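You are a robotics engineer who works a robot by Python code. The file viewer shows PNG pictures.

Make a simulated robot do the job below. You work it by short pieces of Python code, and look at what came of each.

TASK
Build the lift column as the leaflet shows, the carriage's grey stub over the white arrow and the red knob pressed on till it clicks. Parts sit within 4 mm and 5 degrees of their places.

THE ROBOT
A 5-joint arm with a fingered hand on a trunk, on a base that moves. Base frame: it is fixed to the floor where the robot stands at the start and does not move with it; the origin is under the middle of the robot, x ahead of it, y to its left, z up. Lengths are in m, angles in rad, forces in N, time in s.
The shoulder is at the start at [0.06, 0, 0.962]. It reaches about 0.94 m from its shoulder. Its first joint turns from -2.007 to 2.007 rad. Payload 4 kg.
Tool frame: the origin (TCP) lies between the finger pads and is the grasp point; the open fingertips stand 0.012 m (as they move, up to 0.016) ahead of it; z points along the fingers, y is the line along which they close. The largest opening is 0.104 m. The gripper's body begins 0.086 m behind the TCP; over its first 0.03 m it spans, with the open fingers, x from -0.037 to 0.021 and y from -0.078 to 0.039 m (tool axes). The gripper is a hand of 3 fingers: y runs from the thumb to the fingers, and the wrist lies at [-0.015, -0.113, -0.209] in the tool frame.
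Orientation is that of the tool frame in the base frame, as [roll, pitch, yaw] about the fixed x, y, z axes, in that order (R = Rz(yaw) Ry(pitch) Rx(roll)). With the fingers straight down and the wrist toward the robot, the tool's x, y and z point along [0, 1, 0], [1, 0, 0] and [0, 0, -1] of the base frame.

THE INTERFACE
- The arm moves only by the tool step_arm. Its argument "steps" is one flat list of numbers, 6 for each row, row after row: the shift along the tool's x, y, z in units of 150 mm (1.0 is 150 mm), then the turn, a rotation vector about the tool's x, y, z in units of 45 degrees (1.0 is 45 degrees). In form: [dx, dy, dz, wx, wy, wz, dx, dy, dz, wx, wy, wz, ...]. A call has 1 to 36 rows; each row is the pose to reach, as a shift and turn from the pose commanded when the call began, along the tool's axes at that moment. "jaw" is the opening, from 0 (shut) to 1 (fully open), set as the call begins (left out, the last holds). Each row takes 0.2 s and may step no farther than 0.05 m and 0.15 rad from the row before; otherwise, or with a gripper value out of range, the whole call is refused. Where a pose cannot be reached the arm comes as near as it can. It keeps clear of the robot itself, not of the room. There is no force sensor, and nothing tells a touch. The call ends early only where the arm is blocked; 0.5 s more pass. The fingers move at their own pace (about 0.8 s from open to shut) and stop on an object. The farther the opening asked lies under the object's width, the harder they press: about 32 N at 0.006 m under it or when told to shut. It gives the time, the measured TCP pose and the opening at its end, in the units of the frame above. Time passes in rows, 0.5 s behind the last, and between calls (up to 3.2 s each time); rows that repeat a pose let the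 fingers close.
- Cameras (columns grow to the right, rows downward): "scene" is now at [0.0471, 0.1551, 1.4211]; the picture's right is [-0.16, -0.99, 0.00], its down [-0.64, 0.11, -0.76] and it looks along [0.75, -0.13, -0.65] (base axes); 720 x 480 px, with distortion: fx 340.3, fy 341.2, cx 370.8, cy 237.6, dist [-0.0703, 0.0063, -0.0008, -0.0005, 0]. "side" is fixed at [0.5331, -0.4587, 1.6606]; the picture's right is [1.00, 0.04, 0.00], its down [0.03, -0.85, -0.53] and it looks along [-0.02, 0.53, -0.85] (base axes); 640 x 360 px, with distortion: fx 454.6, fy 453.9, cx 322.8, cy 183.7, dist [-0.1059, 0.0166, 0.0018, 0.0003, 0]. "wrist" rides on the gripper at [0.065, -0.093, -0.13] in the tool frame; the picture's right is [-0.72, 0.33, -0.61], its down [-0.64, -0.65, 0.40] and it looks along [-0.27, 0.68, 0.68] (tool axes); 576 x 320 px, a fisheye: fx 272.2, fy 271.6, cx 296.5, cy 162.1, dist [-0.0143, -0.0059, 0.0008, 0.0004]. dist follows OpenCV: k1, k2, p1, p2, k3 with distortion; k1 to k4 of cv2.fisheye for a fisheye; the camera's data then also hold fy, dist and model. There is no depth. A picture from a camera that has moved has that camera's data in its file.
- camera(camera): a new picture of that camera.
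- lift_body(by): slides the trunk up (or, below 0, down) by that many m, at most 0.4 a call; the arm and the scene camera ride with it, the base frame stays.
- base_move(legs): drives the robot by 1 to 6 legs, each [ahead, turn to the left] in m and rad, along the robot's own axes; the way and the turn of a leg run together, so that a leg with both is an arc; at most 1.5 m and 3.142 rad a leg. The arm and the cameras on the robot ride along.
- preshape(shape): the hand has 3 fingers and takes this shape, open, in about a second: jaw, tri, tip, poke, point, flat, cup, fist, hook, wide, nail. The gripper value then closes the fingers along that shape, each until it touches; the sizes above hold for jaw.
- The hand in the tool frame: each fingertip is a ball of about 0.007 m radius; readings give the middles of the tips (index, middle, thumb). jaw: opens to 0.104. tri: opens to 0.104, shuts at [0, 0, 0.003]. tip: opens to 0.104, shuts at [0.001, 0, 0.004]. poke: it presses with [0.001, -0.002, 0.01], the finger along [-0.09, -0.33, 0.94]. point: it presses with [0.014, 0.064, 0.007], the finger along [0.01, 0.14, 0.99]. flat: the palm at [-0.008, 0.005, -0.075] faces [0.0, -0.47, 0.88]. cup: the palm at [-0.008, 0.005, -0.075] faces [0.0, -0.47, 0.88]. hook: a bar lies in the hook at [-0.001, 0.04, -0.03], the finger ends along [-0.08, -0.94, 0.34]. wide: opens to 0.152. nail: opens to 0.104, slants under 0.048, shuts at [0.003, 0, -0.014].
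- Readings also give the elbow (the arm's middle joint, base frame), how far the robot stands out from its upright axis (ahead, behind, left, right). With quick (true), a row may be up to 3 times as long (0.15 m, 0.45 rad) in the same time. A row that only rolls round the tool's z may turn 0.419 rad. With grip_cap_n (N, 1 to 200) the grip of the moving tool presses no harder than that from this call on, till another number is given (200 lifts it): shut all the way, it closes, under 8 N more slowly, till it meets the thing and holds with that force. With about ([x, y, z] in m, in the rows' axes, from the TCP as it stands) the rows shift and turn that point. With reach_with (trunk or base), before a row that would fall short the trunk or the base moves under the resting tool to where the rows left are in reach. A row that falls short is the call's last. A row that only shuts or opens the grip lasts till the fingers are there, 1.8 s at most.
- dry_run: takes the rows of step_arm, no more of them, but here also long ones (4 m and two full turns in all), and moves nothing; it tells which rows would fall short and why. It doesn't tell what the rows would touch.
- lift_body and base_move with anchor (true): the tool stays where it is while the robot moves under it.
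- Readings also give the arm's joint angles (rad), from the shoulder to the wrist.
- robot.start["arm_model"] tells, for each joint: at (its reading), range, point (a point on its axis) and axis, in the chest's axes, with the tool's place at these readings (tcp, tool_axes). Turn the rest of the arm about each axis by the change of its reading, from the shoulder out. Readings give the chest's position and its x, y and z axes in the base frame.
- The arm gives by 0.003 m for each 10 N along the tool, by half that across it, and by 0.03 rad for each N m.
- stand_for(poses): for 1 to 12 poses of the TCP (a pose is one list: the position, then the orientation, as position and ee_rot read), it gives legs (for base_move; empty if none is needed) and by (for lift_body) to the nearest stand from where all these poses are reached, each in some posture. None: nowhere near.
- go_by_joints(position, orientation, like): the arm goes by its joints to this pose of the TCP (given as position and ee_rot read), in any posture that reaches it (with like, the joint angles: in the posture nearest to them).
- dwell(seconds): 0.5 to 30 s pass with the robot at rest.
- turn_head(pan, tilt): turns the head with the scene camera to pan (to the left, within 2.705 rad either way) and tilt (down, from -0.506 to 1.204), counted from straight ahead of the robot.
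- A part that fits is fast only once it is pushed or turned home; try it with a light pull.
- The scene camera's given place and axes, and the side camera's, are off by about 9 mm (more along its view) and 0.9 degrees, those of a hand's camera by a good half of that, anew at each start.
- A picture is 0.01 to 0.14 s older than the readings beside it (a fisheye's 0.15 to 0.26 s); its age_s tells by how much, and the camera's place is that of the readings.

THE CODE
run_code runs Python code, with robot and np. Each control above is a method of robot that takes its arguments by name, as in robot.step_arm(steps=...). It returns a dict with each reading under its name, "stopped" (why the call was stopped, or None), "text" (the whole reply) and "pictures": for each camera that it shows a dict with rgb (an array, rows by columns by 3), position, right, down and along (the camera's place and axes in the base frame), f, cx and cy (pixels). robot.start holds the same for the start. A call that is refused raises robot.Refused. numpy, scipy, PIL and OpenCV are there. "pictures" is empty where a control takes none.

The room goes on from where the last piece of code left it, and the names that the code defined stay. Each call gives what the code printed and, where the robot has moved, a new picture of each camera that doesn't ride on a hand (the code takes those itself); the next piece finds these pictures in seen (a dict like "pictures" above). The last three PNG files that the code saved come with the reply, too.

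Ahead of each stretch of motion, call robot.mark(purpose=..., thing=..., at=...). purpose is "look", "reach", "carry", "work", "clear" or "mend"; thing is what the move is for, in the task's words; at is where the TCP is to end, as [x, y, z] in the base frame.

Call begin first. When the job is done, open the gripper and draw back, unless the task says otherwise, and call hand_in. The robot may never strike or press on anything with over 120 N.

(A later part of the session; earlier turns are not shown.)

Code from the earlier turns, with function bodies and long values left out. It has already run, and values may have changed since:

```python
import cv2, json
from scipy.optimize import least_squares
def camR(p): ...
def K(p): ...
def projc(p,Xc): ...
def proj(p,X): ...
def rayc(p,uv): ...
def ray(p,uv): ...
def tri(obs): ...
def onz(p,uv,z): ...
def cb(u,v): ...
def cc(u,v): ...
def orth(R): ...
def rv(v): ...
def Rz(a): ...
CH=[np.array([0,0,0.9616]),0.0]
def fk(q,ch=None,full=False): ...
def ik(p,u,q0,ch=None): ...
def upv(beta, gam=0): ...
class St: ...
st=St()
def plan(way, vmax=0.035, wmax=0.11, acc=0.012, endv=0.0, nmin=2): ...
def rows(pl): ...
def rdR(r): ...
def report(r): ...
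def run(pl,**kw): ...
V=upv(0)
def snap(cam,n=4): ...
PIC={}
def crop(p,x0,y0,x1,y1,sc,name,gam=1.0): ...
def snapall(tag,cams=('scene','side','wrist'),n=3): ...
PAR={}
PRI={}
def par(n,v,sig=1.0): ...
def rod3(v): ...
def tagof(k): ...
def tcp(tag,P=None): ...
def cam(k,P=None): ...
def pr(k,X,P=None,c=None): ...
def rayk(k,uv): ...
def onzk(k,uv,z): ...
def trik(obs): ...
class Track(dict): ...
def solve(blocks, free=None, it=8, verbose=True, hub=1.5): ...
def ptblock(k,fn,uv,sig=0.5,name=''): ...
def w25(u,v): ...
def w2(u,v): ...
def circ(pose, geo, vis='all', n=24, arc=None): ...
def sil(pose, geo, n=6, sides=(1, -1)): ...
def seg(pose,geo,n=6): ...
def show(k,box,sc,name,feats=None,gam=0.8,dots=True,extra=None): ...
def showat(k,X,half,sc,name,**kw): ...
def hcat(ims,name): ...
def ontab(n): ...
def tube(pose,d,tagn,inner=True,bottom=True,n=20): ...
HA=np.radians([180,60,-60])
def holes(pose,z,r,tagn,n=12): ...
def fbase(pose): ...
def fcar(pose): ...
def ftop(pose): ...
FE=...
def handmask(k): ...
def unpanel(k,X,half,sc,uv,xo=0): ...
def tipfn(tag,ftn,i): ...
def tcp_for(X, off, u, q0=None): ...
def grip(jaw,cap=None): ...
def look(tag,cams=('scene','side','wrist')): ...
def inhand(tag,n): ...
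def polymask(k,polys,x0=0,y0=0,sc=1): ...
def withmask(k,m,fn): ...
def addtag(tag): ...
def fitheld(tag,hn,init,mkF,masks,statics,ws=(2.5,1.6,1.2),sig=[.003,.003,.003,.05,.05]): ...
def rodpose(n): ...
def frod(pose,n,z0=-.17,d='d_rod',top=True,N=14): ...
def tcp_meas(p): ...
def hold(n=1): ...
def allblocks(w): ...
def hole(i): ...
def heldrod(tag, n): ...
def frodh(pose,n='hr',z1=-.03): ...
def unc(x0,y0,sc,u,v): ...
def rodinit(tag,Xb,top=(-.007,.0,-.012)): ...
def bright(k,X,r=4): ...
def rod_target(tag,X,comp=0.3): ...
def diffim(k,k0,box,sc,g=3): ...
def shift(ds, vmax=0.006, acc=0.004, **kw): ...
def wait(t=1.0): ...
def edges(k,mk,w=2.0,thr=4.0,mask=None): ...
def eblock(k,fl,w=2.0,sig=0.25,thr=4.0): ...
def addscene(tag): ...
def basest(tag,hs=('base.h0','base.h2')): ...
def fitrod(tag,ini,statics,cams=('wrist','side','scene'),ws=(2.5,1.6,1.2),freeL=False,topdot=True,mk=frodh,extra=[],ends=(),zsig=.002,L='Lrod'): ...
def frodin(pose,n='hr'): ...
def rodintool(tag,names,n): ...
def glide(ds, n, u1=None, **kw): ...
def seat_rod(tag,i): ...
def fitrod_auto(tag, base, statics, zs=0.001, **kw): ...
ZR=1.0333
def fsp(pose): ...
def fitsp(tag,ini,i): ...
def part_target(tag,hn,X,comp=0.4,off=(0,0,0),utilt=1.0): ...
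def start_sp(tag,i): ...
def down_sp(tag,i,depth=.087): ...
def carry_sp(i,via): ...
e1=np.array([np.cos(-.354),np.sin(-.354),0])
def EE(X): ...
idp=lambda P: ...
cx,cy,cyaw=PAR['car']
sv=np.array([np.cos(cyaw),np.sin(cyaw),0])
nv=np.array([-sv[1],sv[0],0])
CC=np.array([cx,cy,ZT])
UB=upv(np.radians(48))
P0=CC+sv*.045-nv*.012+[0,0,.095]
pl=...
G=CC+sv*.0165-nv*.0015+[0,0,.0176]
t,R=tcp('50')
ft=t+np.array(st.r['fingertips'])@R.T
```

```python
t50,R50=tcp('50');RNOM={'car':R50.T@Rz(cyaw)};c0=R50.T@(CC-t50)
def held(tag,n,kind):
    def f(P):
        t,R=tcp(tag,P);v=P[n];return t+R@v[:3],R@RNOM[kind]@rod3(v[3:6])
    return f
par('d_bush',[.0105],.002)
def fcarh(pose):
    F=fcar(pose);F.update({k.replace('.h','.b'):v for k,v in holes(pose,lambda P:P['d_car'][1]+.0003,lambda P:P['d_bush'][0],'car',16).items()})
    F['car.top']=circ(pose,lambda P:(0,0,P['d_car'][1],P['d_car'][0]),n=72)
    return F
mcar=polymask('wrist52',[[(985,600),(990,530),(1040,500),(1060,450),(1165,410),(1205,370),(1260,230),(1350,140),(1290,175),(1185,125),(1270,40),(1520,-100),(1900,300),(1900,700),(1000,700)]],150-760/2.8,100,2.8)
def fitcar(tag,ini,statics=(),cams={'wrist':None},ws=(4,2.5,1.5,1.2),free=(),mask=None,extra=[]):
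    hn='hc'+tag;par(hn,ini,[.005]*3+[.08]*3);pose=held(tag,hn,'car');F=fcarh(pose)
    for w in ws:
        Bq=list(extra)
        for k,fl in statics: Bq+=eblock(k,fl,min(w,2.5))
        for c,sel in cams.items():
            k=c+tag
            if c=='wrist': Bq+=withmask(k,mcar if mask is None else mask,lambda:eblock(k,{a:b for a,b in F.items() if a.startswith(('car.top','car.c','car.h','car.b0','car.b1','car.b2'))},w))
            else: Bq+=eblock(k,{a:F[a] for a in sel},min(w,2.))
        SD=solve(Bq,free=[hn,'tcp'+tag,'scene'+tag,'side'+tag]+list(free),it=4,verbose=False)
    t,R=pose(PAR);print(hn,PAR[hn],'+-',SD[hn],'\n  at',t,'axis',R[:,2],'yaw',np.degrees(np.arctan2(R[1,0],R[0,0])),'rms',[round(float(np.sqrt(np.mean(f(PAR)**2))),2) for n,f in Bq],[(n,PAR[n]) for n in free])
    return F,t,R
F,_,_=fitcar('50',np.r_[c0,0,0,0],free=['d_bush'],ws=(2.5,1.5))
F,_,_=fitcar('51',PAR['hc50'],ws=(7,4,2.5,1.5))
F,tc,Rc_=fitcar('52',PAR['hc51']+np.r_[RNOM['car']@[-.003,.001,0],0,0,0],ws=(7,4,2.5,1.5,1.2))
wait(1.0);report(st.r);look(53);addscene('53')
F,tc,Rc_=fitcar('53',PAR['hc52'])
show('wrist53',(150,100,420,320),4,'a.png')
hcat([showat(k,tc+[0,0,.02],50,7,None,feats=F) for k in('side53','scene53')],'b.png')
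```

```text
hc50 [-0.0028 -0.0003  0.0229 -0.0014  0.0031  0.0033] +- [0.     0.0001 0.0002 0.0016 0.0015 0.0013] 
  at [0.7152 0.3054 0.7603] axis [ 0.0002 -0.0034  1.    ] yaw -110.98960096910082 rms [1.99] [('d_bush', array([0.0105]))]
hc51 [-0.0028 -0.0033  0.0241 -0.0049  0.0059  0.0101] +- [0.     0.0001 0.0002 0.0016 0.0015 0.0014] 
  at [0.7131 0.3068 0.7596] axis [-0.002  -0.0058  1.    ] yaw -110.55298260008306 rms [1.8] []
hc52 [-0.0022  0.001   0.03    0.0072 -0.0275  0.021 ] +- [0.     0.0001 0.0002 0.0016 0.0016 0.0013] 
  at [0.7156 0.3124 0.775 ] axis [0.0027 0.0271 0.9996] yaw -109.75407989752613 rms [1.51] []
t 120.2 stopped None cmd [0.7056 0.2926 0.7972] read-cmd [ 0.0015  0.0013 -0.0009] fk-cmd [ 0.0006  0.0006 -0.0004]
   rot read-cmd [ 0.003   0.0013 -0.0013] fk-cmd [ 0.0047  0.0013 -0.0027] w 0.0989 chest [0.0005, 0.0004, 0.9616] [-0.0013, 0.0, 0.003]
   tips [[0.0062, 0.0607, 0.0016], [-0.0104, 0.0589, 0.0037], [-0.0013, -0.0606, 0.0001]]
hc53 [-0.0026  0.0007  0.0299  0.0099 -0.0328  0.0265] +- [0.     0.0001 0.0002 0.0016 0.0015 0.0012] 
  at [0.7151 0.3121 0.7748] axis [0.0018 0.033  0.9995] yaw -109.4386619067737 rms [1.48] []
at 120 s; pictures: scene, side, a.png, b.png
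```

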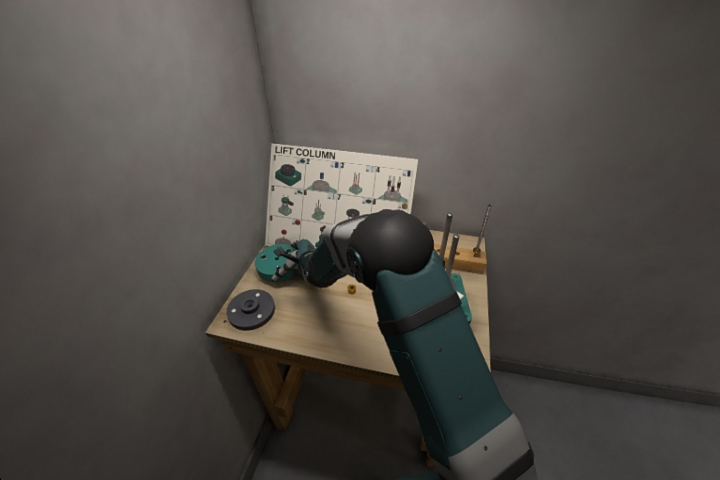

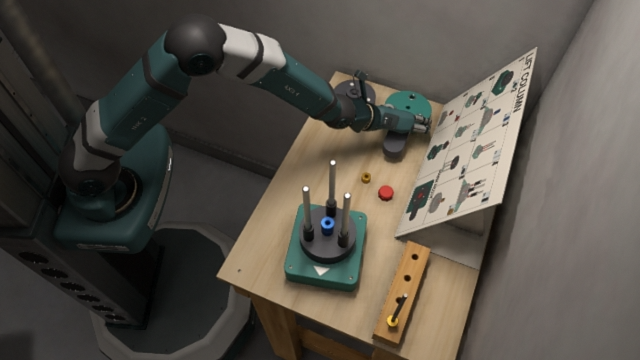

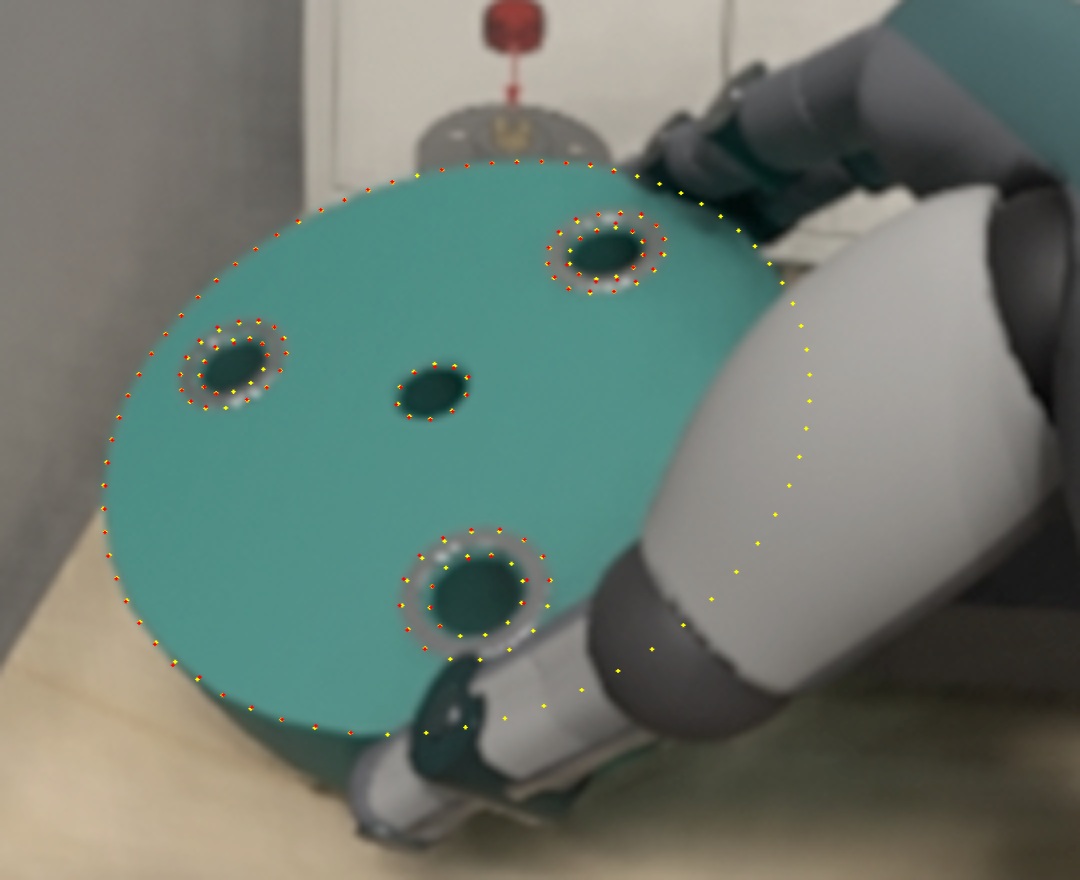

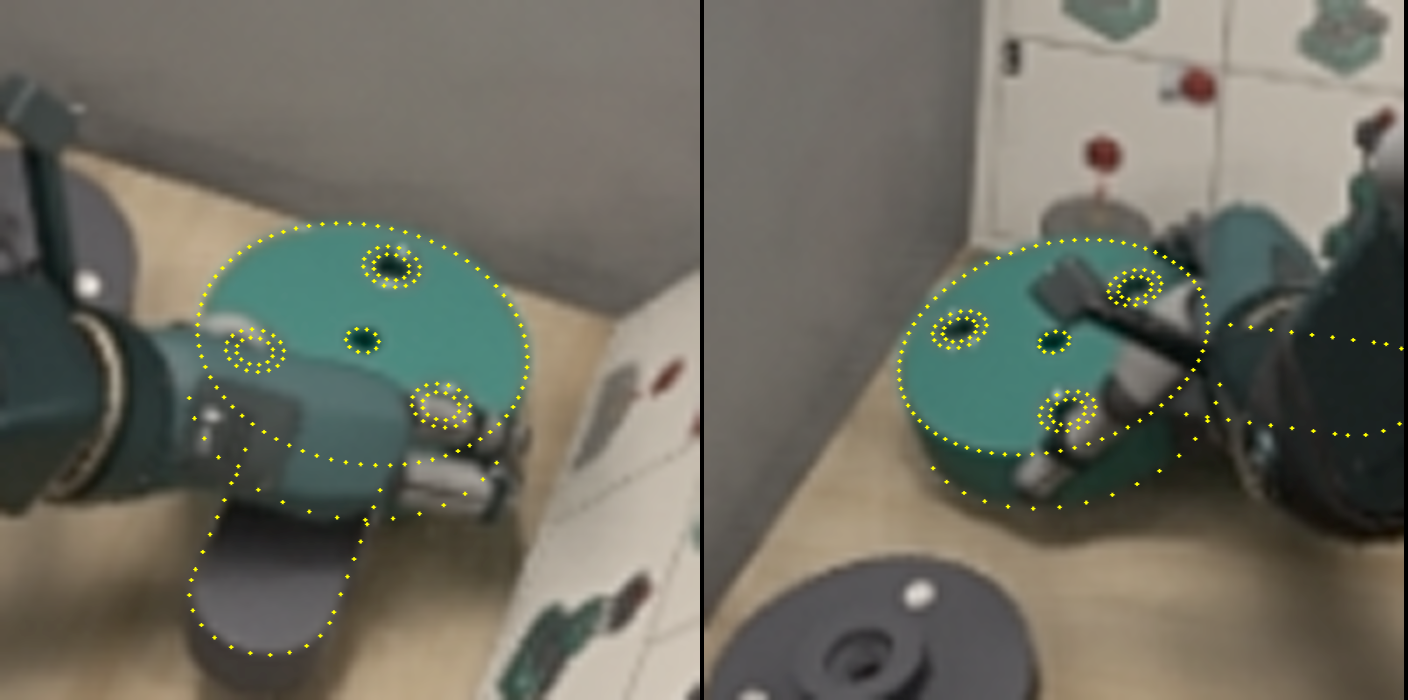

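```python
robot.mark(purpose='look',thing='floor to the right, for driving',at=list(st.p))
st.r=robot.turn_head(pan=-1.55,tilt=0.95);report(st.r)
look(54);addscene('54')
F,tc,Rc_=fitcar('54',PAR['hc53'])
pts_=np.array([[x,y,0] for x in np.arange(-.5,.41,.1) for y in np.arange(-1.0,-.1,.1)])
show('scene54',(0,0,720,480),2,'a.png',{},gam=.6,extra=pts_)
```

```text
t 122.2 stopped None cmd [0.7056 0.2926 0.7972] read-cmd [ 0.0015  0.0013 -0.0009] fk-cmd [ 0.0006  0.0006 -0.0004]
   rot read-cmd [ 0.003   0.0013 -0.0013] fk-cmd [ 0.0047  0.0013 -0.0027] w 0.0986 chest [0.0005, 0.0004, 0.9616] [-0.0013, 0.0, 0.003]
   tips [[0.0062, 0.0607, 0.0016], [-0.0112, 0.059, 0.0049], [-0.0005, -0.0601, 0.0007]]
hc54 [-0.0021  0.0003  0.0304  0.0013 -0.0248  0.0262] +- [0.     0.0001 0.0002 0.0016 0.0016 0.0013] 
  at [0.715  0.3129 0.7748] axis [0.0071 0.0226 0.9997] yaw -109.44837570092427 rms [1.43] []
at 122 s; pictures: scene, side, a.png
```

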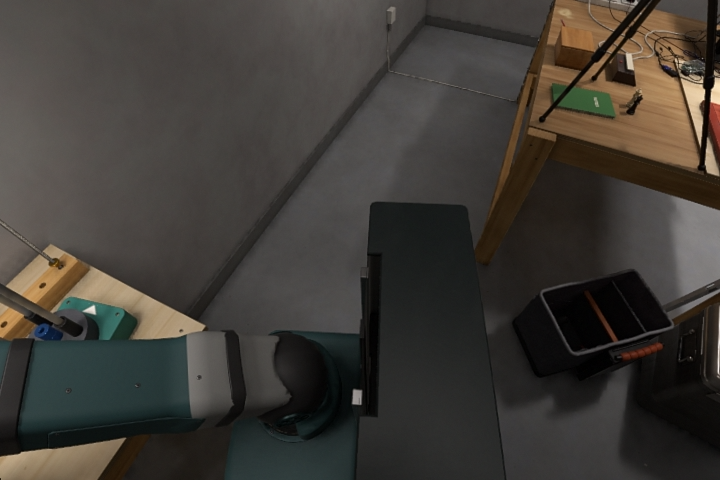

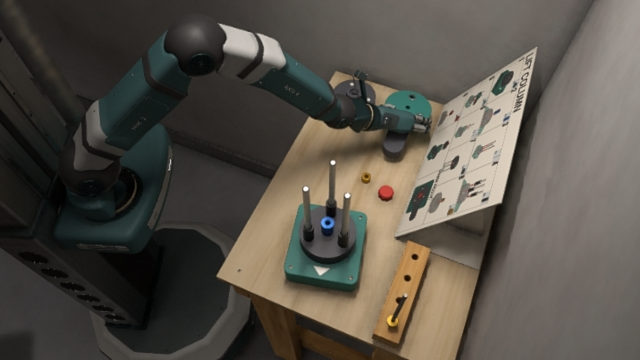

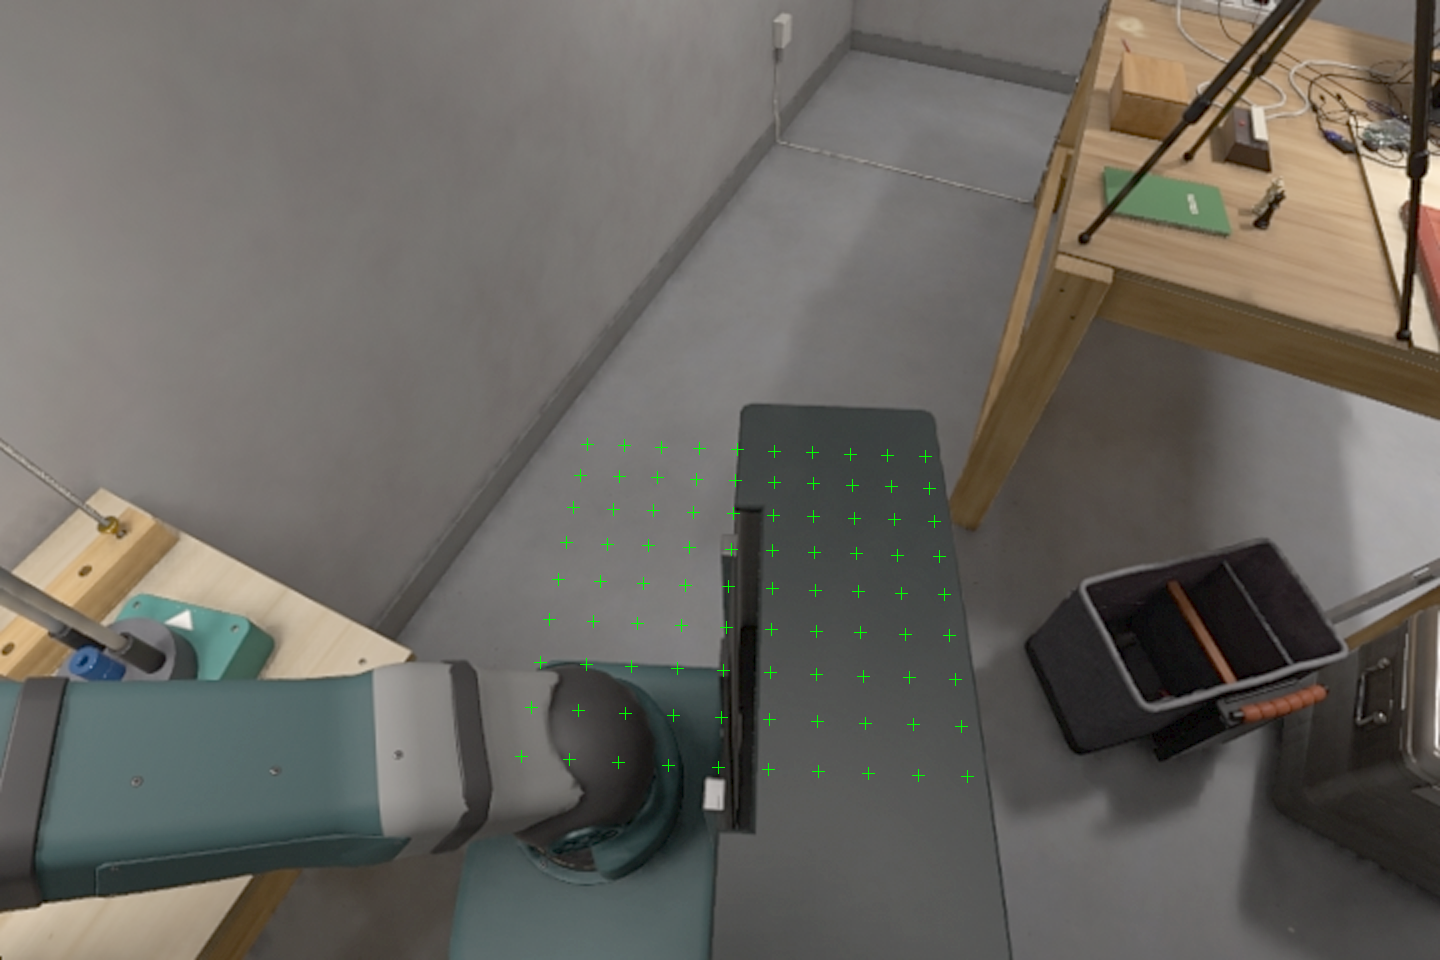

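```python
for n,uv,z in(('leg',(483,263),0),('table corner',(530,128),.76),('table far',(555,2),.76),('bag',(514,322),0),('bag2',(540,376),0)):
    X=onzk('scene54',uv,z);print(n,X,EE(X))
BC=PAR['base'][:2];BY=PAR['base'][2]
def inhand_of(hn,kind):
    v=PAR[hn];return v[:3].copy(),RNOM[kind]@rod3(v[3:6])
def place_pose(o,Rh,X,ch,q0):
    # arm pose that puts the held part's origin at X, level; gives q and the part's yaw
    p=np.array(X,float);q=q0.copy();u=Rh[:,2]
    for _ in range(5):
        q,e=ik(p,u,q,ch);R=fk(q,ch)[1];p=np.array(X)-R@o
    M=R@Rh;return q,np.arctan2(M[1,0],M[0,0]),p,e
oc,Rhc=inhand_of('hc54','car')
def stand(o,Rh,X,yaw,dist,rel,q0,th0):
    def mk(th):
        sh=np.array(X[:2])-dist*np.array([np.cos(th),np.sin(th)]);hd=th-rel
        return [np.r_[sh-.06*np.array([np.cos(hd),np.sin(hd)]),CH[0][2]],hd]
    th=th0
    for _ in range(5):
        q,y,p,e=place_pose(o,Rh,X,mk(th),q0);th+=yaw-y
    return mk(th),q,p,e
chB,qB,pB,e=stand(oc,Rhc,[*BC,1.045],BY,.60,np.radians(19),st.q,.6);print(chB[0],np.degrees(chB[1]),qB,pB,e)
def roll(pose,legs,n=20):
    x,y,h=pose;out=[]
    for a,t in legs:
        for i in range(n):
            x+=a/n*np.cos(h+t/n/2);y+=a/n*np.sin(h+t/n/2);h+=t/n;out.append((x,y,h))
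    return np.array(out)
def solve3(start,goal,a1,a3,x0):
    f=lambda v:(roll(start,[(a1,v[0]),(v[1],0),(a3,goal[2]-start[2]-v[0])])[-1]-goal)[:2]
    v=least_squares(f,x0).x;return [(a1,v[0]),(v[1],0.),(a3,goal[2]-start[2]-v[0])]
goal=np.array([chB[0][0],chB[0][1],chB[1]])
for a1,a3 in((0,0),(-.05,.12),(0,.12),(0,.2),(.0,.3)):
    L=solve3((0,0,0),goal,a1,a3,[-1.6,.3]);tr=roll((0,0,0),L)
    print(np.round(L,3).tolist(),'leg clearance',np.hypot(tr[:,0]-.3535,tr[:,1]+.136).min().round(3),'wall',(.84-(tr[:,:2]@e1[:2])).min().round(3))
```

```text
leg [-0.5797 -0.7866  0.    ] [-0.271 -0.939  0.   ]
table corner [-0.5358 -0.8327  0.76  ] [-0.214 -0.967  0.76 ]
table far [-0.9609 -1.964   0.76  ] [-0.221 -2.175  0.76 ]
bag [-0.6766 -0.4832  0.    ] [-0.467 -0.688  0.   ]
bag2 [-0.7429 -0.2505  0.    ] [-0.61  -0.492  0.   ]
[-0.0017 -0.454   0.9616] 19.40259656717531 [-0.2425  0.0166  1.9704  0.132   1.1007] [ 0.5203 -0.0825  1.0663] 1.603023269680648e-13
[[0.0, -1.575], [0.454, 0.0], [0.0, 1.913]] leg clearance 0.354 wall 0.684
[[-0.05, -1.69], [0.427, 0.0], [0.12, 2.029]] leg clearance 0.381 wall 0.684
[[0.0, -1.765], [0.397, 0.0], [0.12, 2.104]] leg clearance 0.373 wall 0.684
[[0.0, -1.899], [0.36, 0.0], [0.2, 2.238]] leg clearance 0.378 wall 0.684
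[[0.0, -2.074], [0.316, 0.0], [0.3, 2.412]] leg clearance 0.379 wall 0.684
at 122 s; pictures: none, as the robot has not moved
```

```python
st.r=robot.turn_head(pan=0.0,tilt=0.70)
robot.mark(purpose='carry',thing='carriage',at=[.520,-.083,.914])
uc=Rhc[:,2]
run(plan([(st.p+[-.012,-.003,.05],uc),([.62,.225,1.02],uc),([.537,.15,1.115],uc)],vmax=.035,acc=.008))
def sync(r):
    st.r=r;ca=np.array(r['chest axes']);CH[0]=np.array(r['chest position']);CH[1]=np.arctan2(ca[0,1],ca[0,0]);st.p,st.R=fk(st.q);report(r)
r=robot.base_move(legs=[[0,-1.765]]);sync(r);print(r['text'])
look(55);addscene('55')
F,tc,Rc_=fitcar('55',PAR['hc54'])
```

```text
t 127.8 stopped None cmd [0.537 0.15  1.115] read-cmd [0.0005 0.0006 0.0008] fk-cmd [-0.0007  0.0003  0.001 ]
   rot read-cmd [-0.     -0.0009  0.0005] fk-cmd [ 0.0005 -0.001   0.0008] w 0.0994 chest [0.0006, 0.0004, 0.9616] [-0.0013, 0.0, 0.003]
   tips [[0.0058, 0.0575, 0.003], [-0.0114, 0.0562, 0.0053], [-0.0014, -0.0613, 0.0013]]
t 132.3 stopped None cmd [ 0.0334 -0.5566  1.115 ] read-cmd [ 0.0012 -0.0008  0.001 ] fk-cmd [ 0.0005 -0.0001  0.0011]
   rot read-cmd [-0.0002 -0.0019  0.0008] fk-cmd [-0.0011 -0.0003  0.0008] w 0.0994 chest [0.0004, 0.0, 0.9616] [-0.002, -0.0021, -1.781]
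   tips [[0.0051, 0.0572, 0.0034], [-0.0114, 0.0562, 0.0053], [-0.0006, -0.0613, 0.0007]]
clock: 132.3
position: [0.0346, -0.5574, 1.116]
ee_rot: [-3.132, -0.866, -0.784]
width: 0.0994
shape: wide
fingertips: [[0.0051, 0.0572, 0.0034], [-0.0114, 0.0562, 0.0053], [-0.0006, -0.0613, 0.0007]]
joint angles: [-0.229, -0.265, 0.0, 2.105, 0.0, 0.278, 1.101]
elbow: [-0.0147, -0.0058, 1.2973]
trunk travel left (down, up): [-0.475, 0.515]
robot x, y, heading: [-0.002, -0.0021, -1.781]
stands out: [0.601, 0.286, 0.326, 0.326]
chest position: [0.0004, 0.0, 0.9616]
chest axes: [[-0.2116, -0.9774, -0.0003], [0.9774, -0.2116, -0.0002], [0.0001, -0.0003, 1.0]]
head pan, tilt: [0.0, 0.698]
hc55 [-0.0011 -0.0039  0.0266 -0.039  -0.0498  0.034 ] +- [0.     0.0001 0.0002 0.0018 0.0017 0.0015] 
  at [ 0.0498 -0.568   1.0976] axis [-0.0071 -0.0463  0.9989] yaw 139.96674136030944 rms [1.69] []
at 132 s; pictures: scene, side
```

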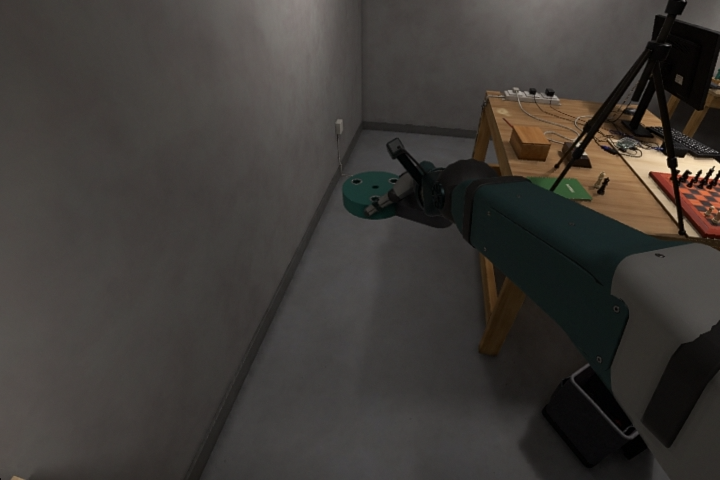

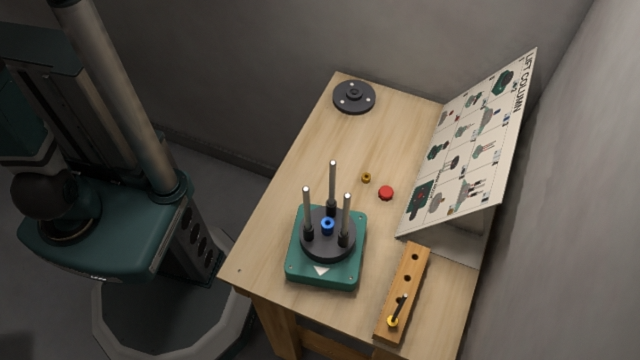

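```python
F,tc,Rc_=fitcar('55',PAR['hc55'],ws=(2.5,1.5,1.2))
show('wrist55',(150,100,420,320),4,'a.png')
oc,Rhc=inhand_of('hc55','car')
def tips_on(oc,Rh): return np.round((np.array(st.r['fingertips'])-oc)@Rh,4).tolist()
print(tips_on(oc,Rhc))
chB,qB,pB,e=stand(oc,Rhc,[*BC,1.045],BY,.60,np.radians(19),st.q,.6);print(chB[0],np.degrees(chB[1]),qB,pB,e)
goal=np.array([chB[0][0],chB[0][1],chB[1]]);cur=np.array([CH[0][0],CH[0][1],CH[1]])
f=lambda v:(roll(cur,[(v[0],0),(v[1],goal[2]-cur[2])])[-1]-goal)[:2]
v=least_squares(f,[.4,.12]).x;LG=[[v[0],0.],[v[1],goal[2]-cur[2]]];print(LG)
```

```text
hc55 [-0.0012 -0.0039  0.0268 -0.0369 -0.0465  0.0313] +- [0.     0.0001 0.0002 0.0018 0.0017 0.0016] 
  at [ 0.0499 -0.568   1.0975] axis [-0.0083 -0.0426  0.9991] yaw 139.80826161257775 rms [1.61] []
[[0.0186, 0.0592, 0.0216], [0.0275, 0.058, 0.0075], [0.0155, -0.0592, 0.0151]]
[-0.0051 -0.4493  0.9616] 18.90116930266435 [-0.2402  0.0241  1.9966  0.0555  1.0899] [ 0.524  -0.0816  1.0629] 4.285460875053104e-14
[[np.float64(0.38972883523837376), 0.0], [np.float64(0.12489301393180513), np.float64(2.1138864679077987)]]
at 132 s; pictures: a.png
```

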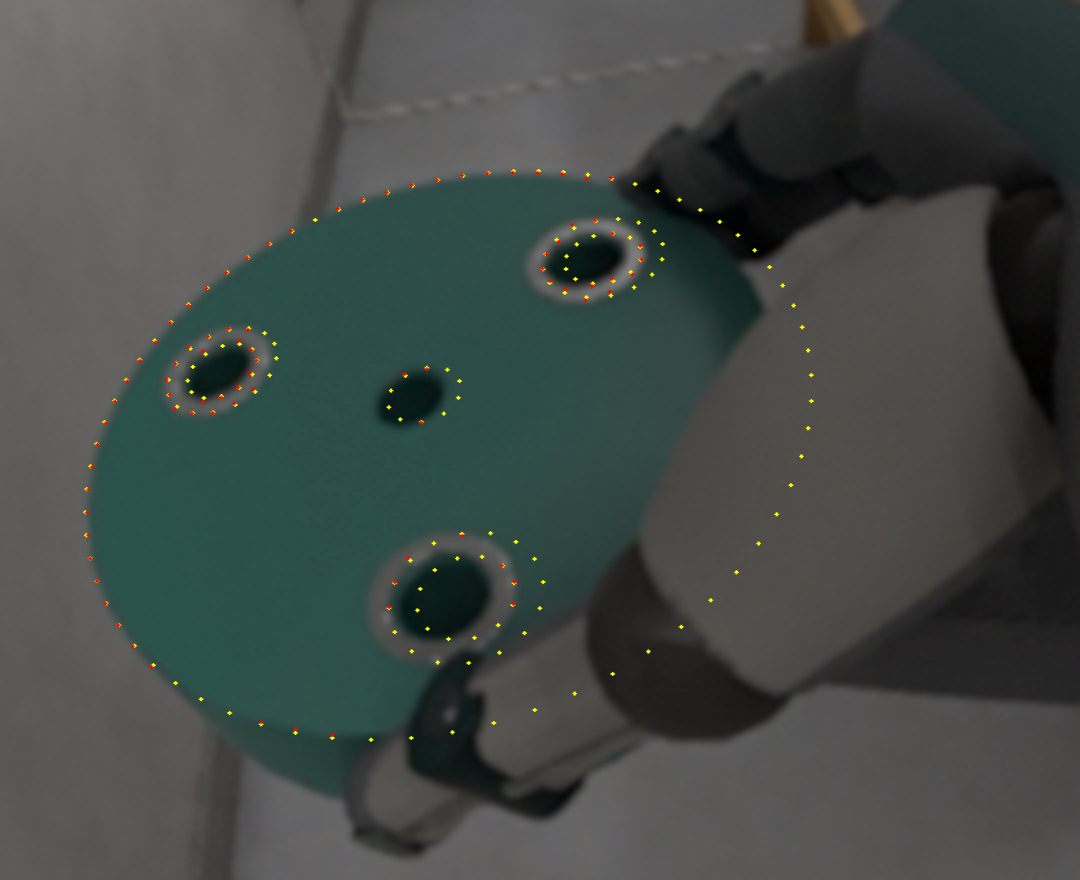

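```python
def darkc(k,uv,r):
    a=PIC[k]['avg'][:,:,1];u=np.array(uv,float)
    for _ in range(3):
        x0,y0=int(round(u[0]))-r,int(round(u[1]))-r;p=a[y0:y0+2*r+1,x0:x0+2*r+1];yy,xx=np.mgrid[:2*r+1,:2*r+1]
        thr=(np.percentile(p,8)+np.percentile(p,75))/2;m=(p<thr).astype(np.uint8);n,lab=cv2.connectedComponents(m);l=lab[r,r]
        if l==0: break
        m=lab==l;u=np.array([x0+xx[m].mean(),y0+yy[m].mean()])
    return u
def carinit(tag,ini,uvs):
    hn='hc'+tag;par(hn,ini,[.01]*3+[.15]*3);pose=held(tag,hn,'car');h=PAR['d_car'][1];pc=PAR['pcr'][0]
    L=[[pc*np.cos(a),pc*np.sin(a),h] for a in HA]+[[0,0,h]]
    Bq=[ptblock('wrist'+tag,(lambda P,x=np.array(x):pose(P)[0]+pose(P)[1]@x),uv,.5) for x,uv in zip(L,uvs) if uv is not None]
    solve(Bq,free=[hn],verbose=False,hub=5);return PAR[hn].copy()
UVH=[unc(150,100,4,*p) for p in((217,371),(585,260),(443,597),(411,398))]
ini=carinit('55',PAR['hc54'],UVH);print(ini)
F,tc,Rc_=fitcar('55',ini,ws=(2,1.5,1.2))
show('wrist55',(150,100,420,320),4,'a.png')
oc,Rhc=inhand_of('hc55','car');print(tips_on(oc,Rhc))
o4,R4=inhand_of('hc54','car');print(np.round((np.array(PIC['wrist54']['rd']['fingertips'])-o4)@R4,4).tolist())
```

```text
[-0.0012 -0.001   0.0331 -0.0021 -0.0517  0.0142]
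hc55 [-0.0012 -0.0014  0.0329 -0.0058 -0.053   0.0156] +- [0.     0.0001 0.0002 0.0016 0.0015 0.0013] 
  at [ 0.0514 -0.5731  1.0935] axis [ 0.0167 -0.0237  0.9996] yaw 138.86565427769114 rms [1.35] []
[[0.0224, 0.0574, 0.0235], [0.0312, 0.0559, 0.0094], [0.0212, -0.0612, 0.0206]]
[[0.0206, 0.0593, 0.0247], [0.0292, 0.0569, 0.0093], [0.0173, -0.0616, 0.0208]]
at 132 s; pictures: a.png
```

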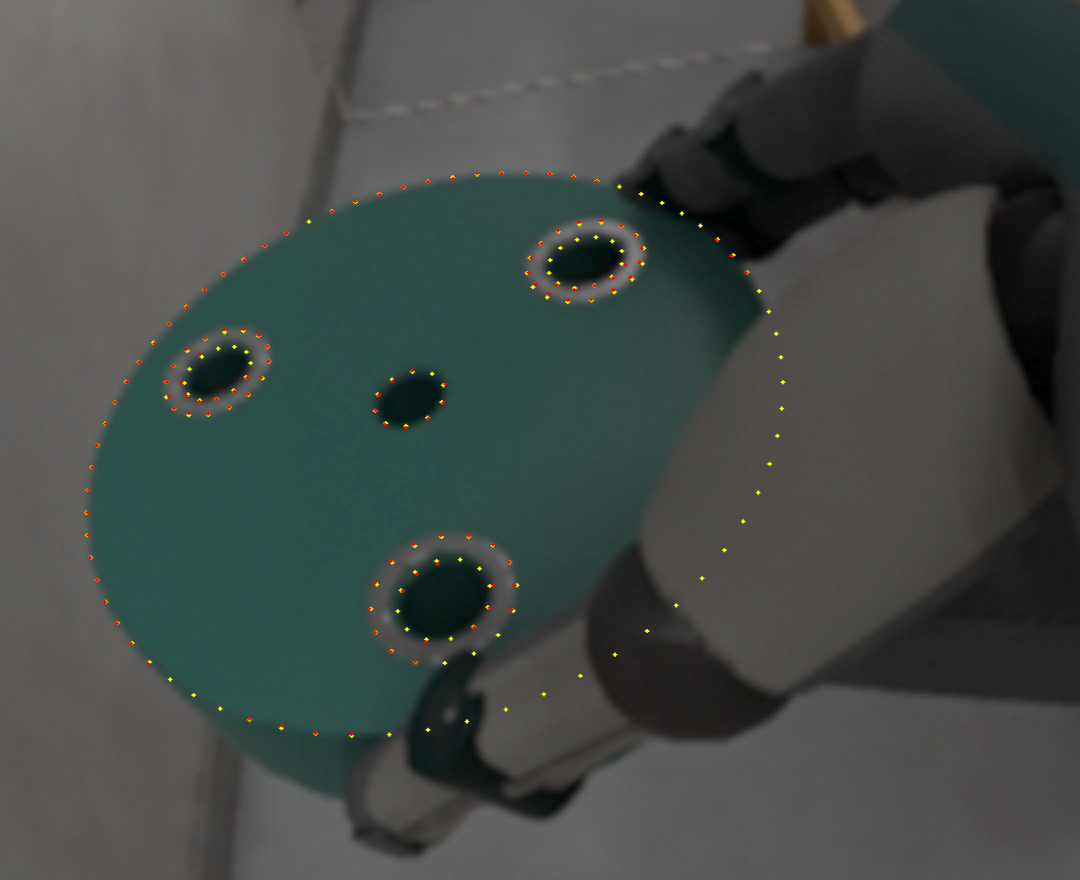

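```python
chB,qB,pB,e=stand(oc,Rhc,[*BC,1.045],BY,.60,np.radians(19),st.q,.6);print(chB[0],np.degrees(chB[1]),qB,pB,e)
goal=np.array([chB[0][0],chB[0][1],chB[1]]);cur=np.array([CH[0][0],CH[0][1],CH[1]])
f=lambda v:(roll(cur,[(v[0],0),(v[1],goal[2]-cur[2])])[-1]-goal)[:2]
v=least_squares(f,[.4,.12]).x;LG=[[float(v[0]),0.],[float(v[1]),float(goal[2]-cur[2])]];print(LG)
r=robot.base_move(legs=LG);sync(r);print(r['text'])
look(56);addscene('56')
ini=carinit('56',PAR['hc55'],[darkc('wrist56',u,14) for u in UVH])
F,tc,Rc_=fitcar('56',ini,ws=(2,1.5,1.2))
oc,Rhc=inhand_of('hc56','car');print(tips_on(oc,Rhc))
RR={k:v for i in range(3) for k,v in FE['R%d'%i].items()}
show('wrist56',(0,0,576,320),2.5,'a.png',{**F,**RR,**FE['base'],**FE['knob'],**FE['brass'],**FE['top']})
show('scene56',(200,120,520,400),4,'b.png',{**F,**RR,**FE['base'],**FE['knob'],**FE['brass'],**FE['top']})
show('side56',(230,100,450,300),5,'c.png',{**F,**RR})
```

```text
[ 0.0084 -0.4672  0.9616] 20.85313433481691 [-0.2371  0.0075  1.9962  0.0909  1.1191] [ 0.5215 -0.086   1.0666] 3.914646384828302e-13
[[0.39708031886597567, 0.0], [0.14813586650680963, 2.1479546846026576]]
t 140.0 stopped None cmd [ 0.4464 -0.1349  1.1155] read-cmd [-0.0008  0.0011  0.0013] fk-cmd [-0.0005  0.0002  0.0005]
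   rot read-cmd [ 0.0004 -0.0002  0.0015] fk-cmd [-0.0009  0.0017  0.0008] w 0.0967 chest [0.005, -0.4755, 0.9621] [0.0029, -0.474, 0.385]
   tips [[0.0051, 0.0572, 0.0034], [-0.0114, 0.0562, 0.0053], [-0.0006, -0.0613, 0.0007]]
clock: 140.0
position: [0.4456, -0.1338, 1.1168]
ee_rot: [-3.134, -0.865, 1.387]
width: 0.0967
shape: wide
fingertips: [[0.0051, 0.0572, 0.0034], [-0.0114, 0.0562, 0.0053], [-0.0006, -0.0613, 0.0007]]
joint angles: [-0.229, -0.265, 0.0, 2.105, 0.0, 0.281, 1.101]
elbow: [0.0167, -0.4817, 1.2994]
trunk travel left (down, up): [-0.475, 0.515]
robot x, y, heading: [0.0029, -0.474, 0.385]
stands out: [0.6, 0.286, 0.326, 0.326]
chest position: [0.005, -0.4755, 0.9621]
chest axes: [[0.9269, 0.3754, 0.0], [-0.3754, 0.9269, -0.0001], [0.0, 0.0001, 1.0]]
head pan, tilt: [0.0, 0.698]
cut short: leg 2
hc56 [-0.0007 -0.0009  0.0344 -0.0063 -0.0462  0.021 ] +- [0.     0.0001 0.0001 0.0014 0.0012 0.0012] 
  at [ 0.4487 -0.1089  1.0932] axis [0.0105 0.0201 0.9997] yaw -96.54954672356457 rms [1.58] []
[[0.024, 0.0567, 0.0242], [0.0329, 0.0551, 0.0102], [0.0222, -0.0619, 0.0213]]
at 140 s; pictures: scene, side, a.png, b.png, c.png
```

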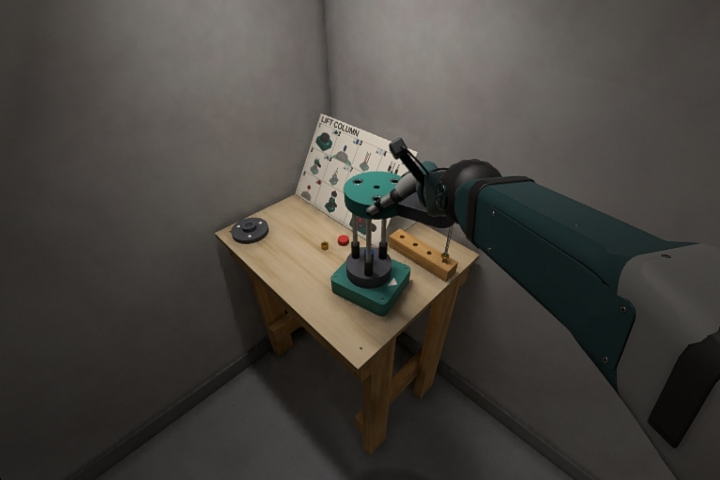

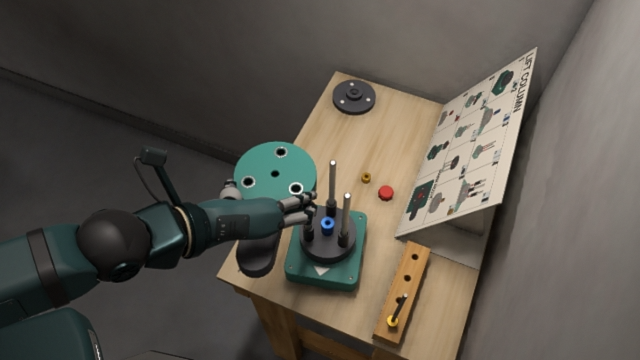

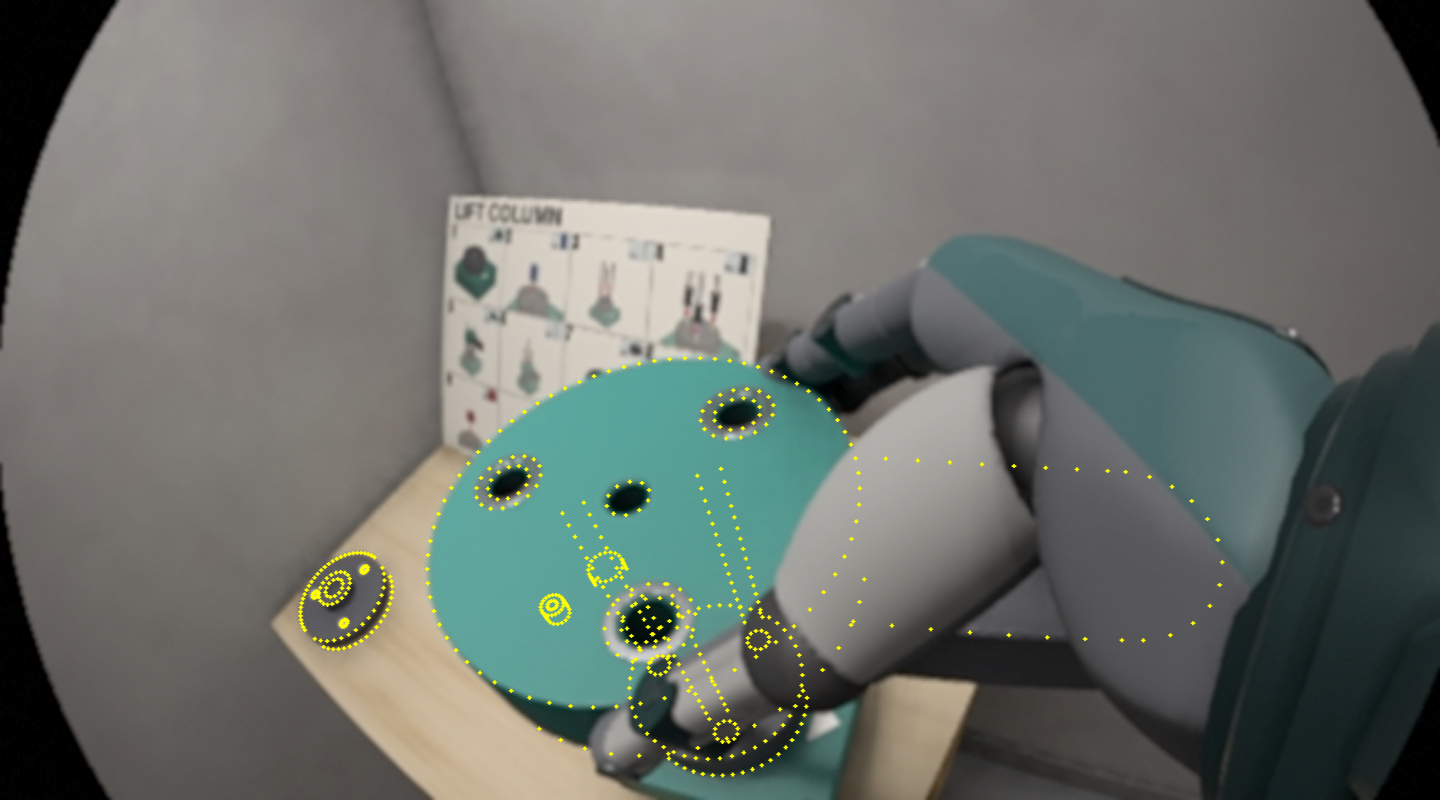

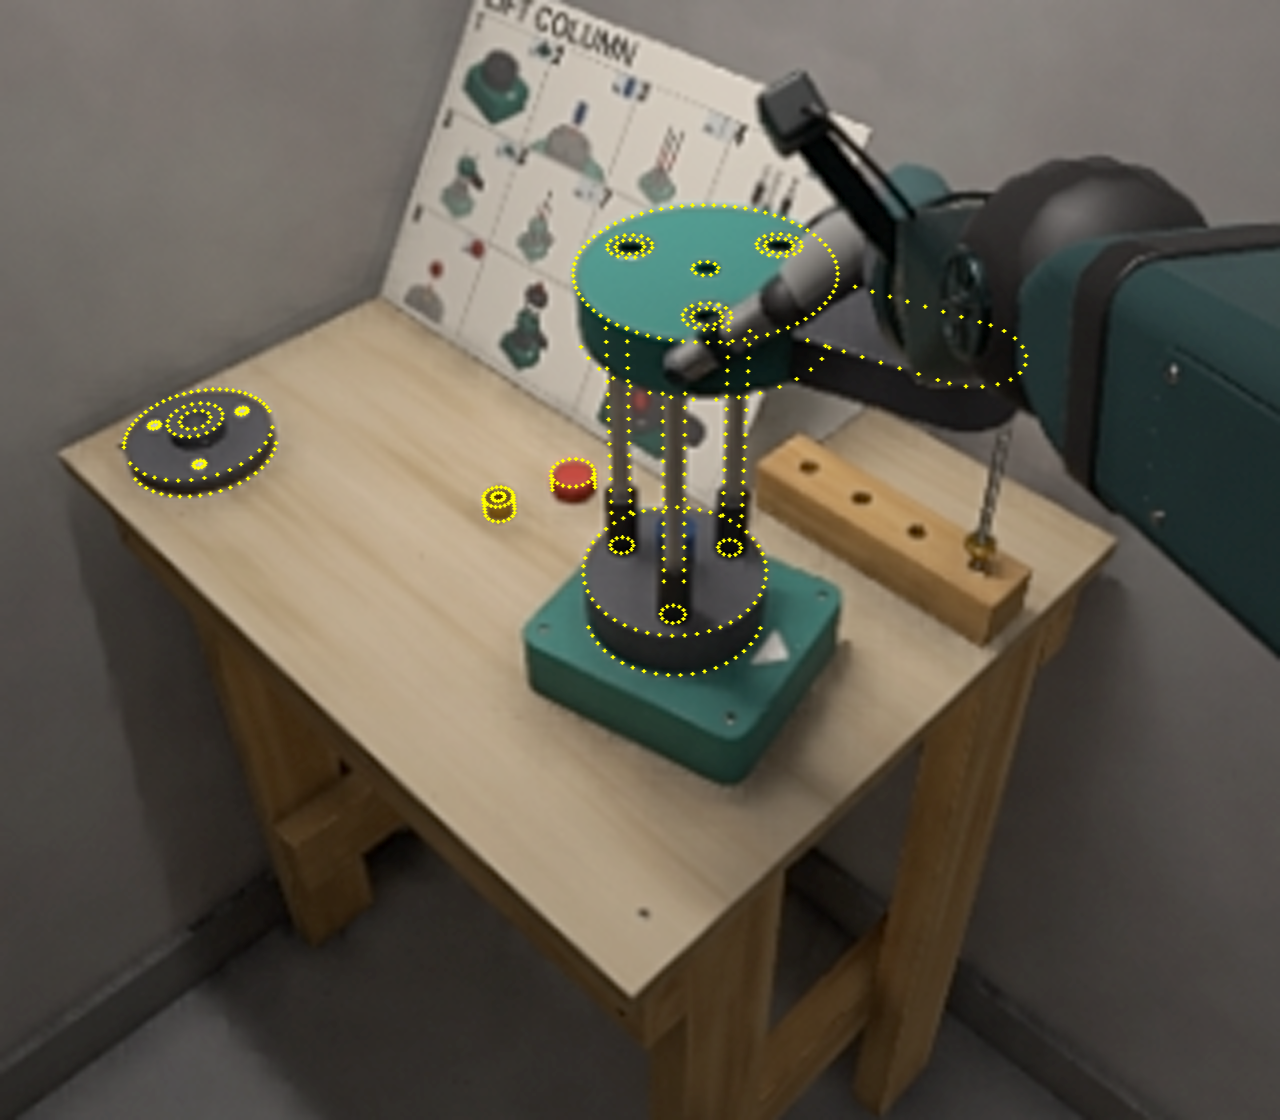

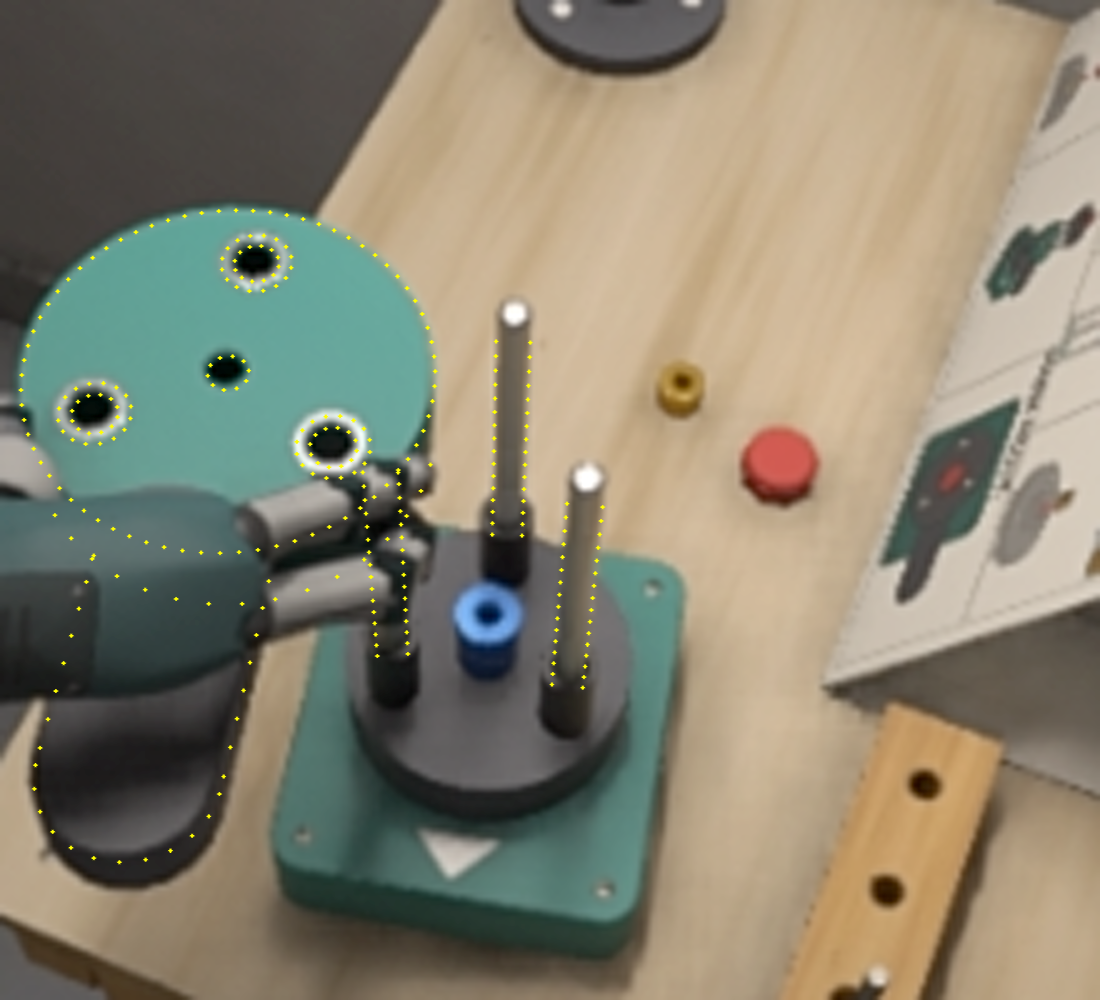

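```python
q,y,p,e=place_pose(oc,Rhc,[*BC,ZR+.008],CH,st.q);print(np.degrees([y,BY]),p,e)
uc=Rhc[:,2]
run(plan([(p+[-.03,-.02,.028],uc),(p+[-.004,-.003,.008],uc),(p,uc)],vmax=.025,acc=.007))
wait(.5);look(57);addscene('57')
for n in('scene57','scene56'): PRI[n][1][:]=[.002]*3+[.002]*3
def carlook(tag,prev,uv0=None):
    global UVH
    UVH=[darkc('wrist'+tag,u,14) for u in (uv0 or UVH)]
    ini=carinit(tag,PAR['hc'+prev],UVH)
    low={k:sil(rodpose('R%d'%i),lambda P:(0,0,-.135,-.03,P['d_rod'][0]),10) for i,k in enumerate(('R0.s','R1.s','R2.s'))}
    stt=[('scene'+tag,low),('scene'+tag,{'a':FE['base']['base.bot']}),('scene'+tag,FE['top']),('scene'+tag,FE['knob']),('scene'+tag,FE['brass']),('wrist'+tag,FE['top'])]
    PIC['wrist'+tag]['mask']=None
    F,tc,Rc_=fitcar(tag,ini,stt,cams={'wrist':None,'scene':['car.top','car.c','car.b0','car.b1','car.b2'],'side':['car.top','car.c','car.b0','car.b1','car.b2']},ws=(2,1.5,1.2))
    for i in range(3):
        a=HA[i];X=tc+Rc_@[PAR['pcr'][0]*np.cos(a),PAR['pcr'][0]*np.sin(a),0];print('  hole',i,'- rod top',X-PAR['R%d'%i][:3])
    print('  tcp-cmd',tcp(tag)[0]-st.p,PAR['tcp'+tag],'scene',PAR['scene'+tag],'tips',tips_on(*inhand_of('hc'+tag,'car')))
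    return F,tc,Rc_
F,tc,Rc_=carlook('57','56')
hcat([showat('scene57',tc-[0,0,.04],55,6,None),showat('side57',tc,60,6,None)],'b.png')
show('wrist57',(80,100,420,320),4,'a.png')
```

```text
[-97.3719 -98.1544] [ 0.5209 -0.0872  1.0636] 6.107475636341064e-13
t 142.0 stopped None cmd [ 0.5209 -0.0872  1.0636] read-cmd [-0.0018 -0.0004  0.0007] fk-cmd [-0.0008 -0.0001  0.0028]
   rot read-cmd [-0.0024 -0.0055  0.0047] fk-cmd [-0.0007 -0.0066  0.0032] w 0.0968 chest [0.005, -0.4755, 0.9621] [0.0029, -0.474, 0.385]
   tips [[0.0051, 0.0572, 0.0034], [-0.0113, 0.0553, 0.0051], [-0.0006, -0.0613, 0.0007]]
hc57 [-0.0013 -0.0011  0.0346 -0.0028 -0.0542  0.0209] +- [0.     0.0001 0.0001 0.0013 0.0011 0.0011] 
  at [ 0.523  -0.0622  1.0434] axis [-0.0086  0.0125  0.9999] yaw -97.21622703051821 rms [1.31, 0.37, 0.66, 0.87, 0.5, 0.77, 1.67, 1.32, 0.87] []
  hole 0 - rod top [-0.0027 -0.0001  0.0096]
  hole 1 - rod top [-0.0016  0.0002  0.0107]
  hole 2 - rod top [-0.0017 -0.0015  0.0101]
  tcp-cmd [-0.0019 -0.0006  0.0028] [ 0.0001 -0.0003  0.0013 -0.0027 -0.0005 -0.0009] scene [-0.0008  0.0012  0.0006 -0.0015 -0.001  -0.0003] tips [[0.024, 0.057, 0.0244], [0.0328, 0.0545, 0.0105], [0.0221, -0.0617, 0.0219]]
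at 143 s; pictures: scene, side, b.png, a.png
```

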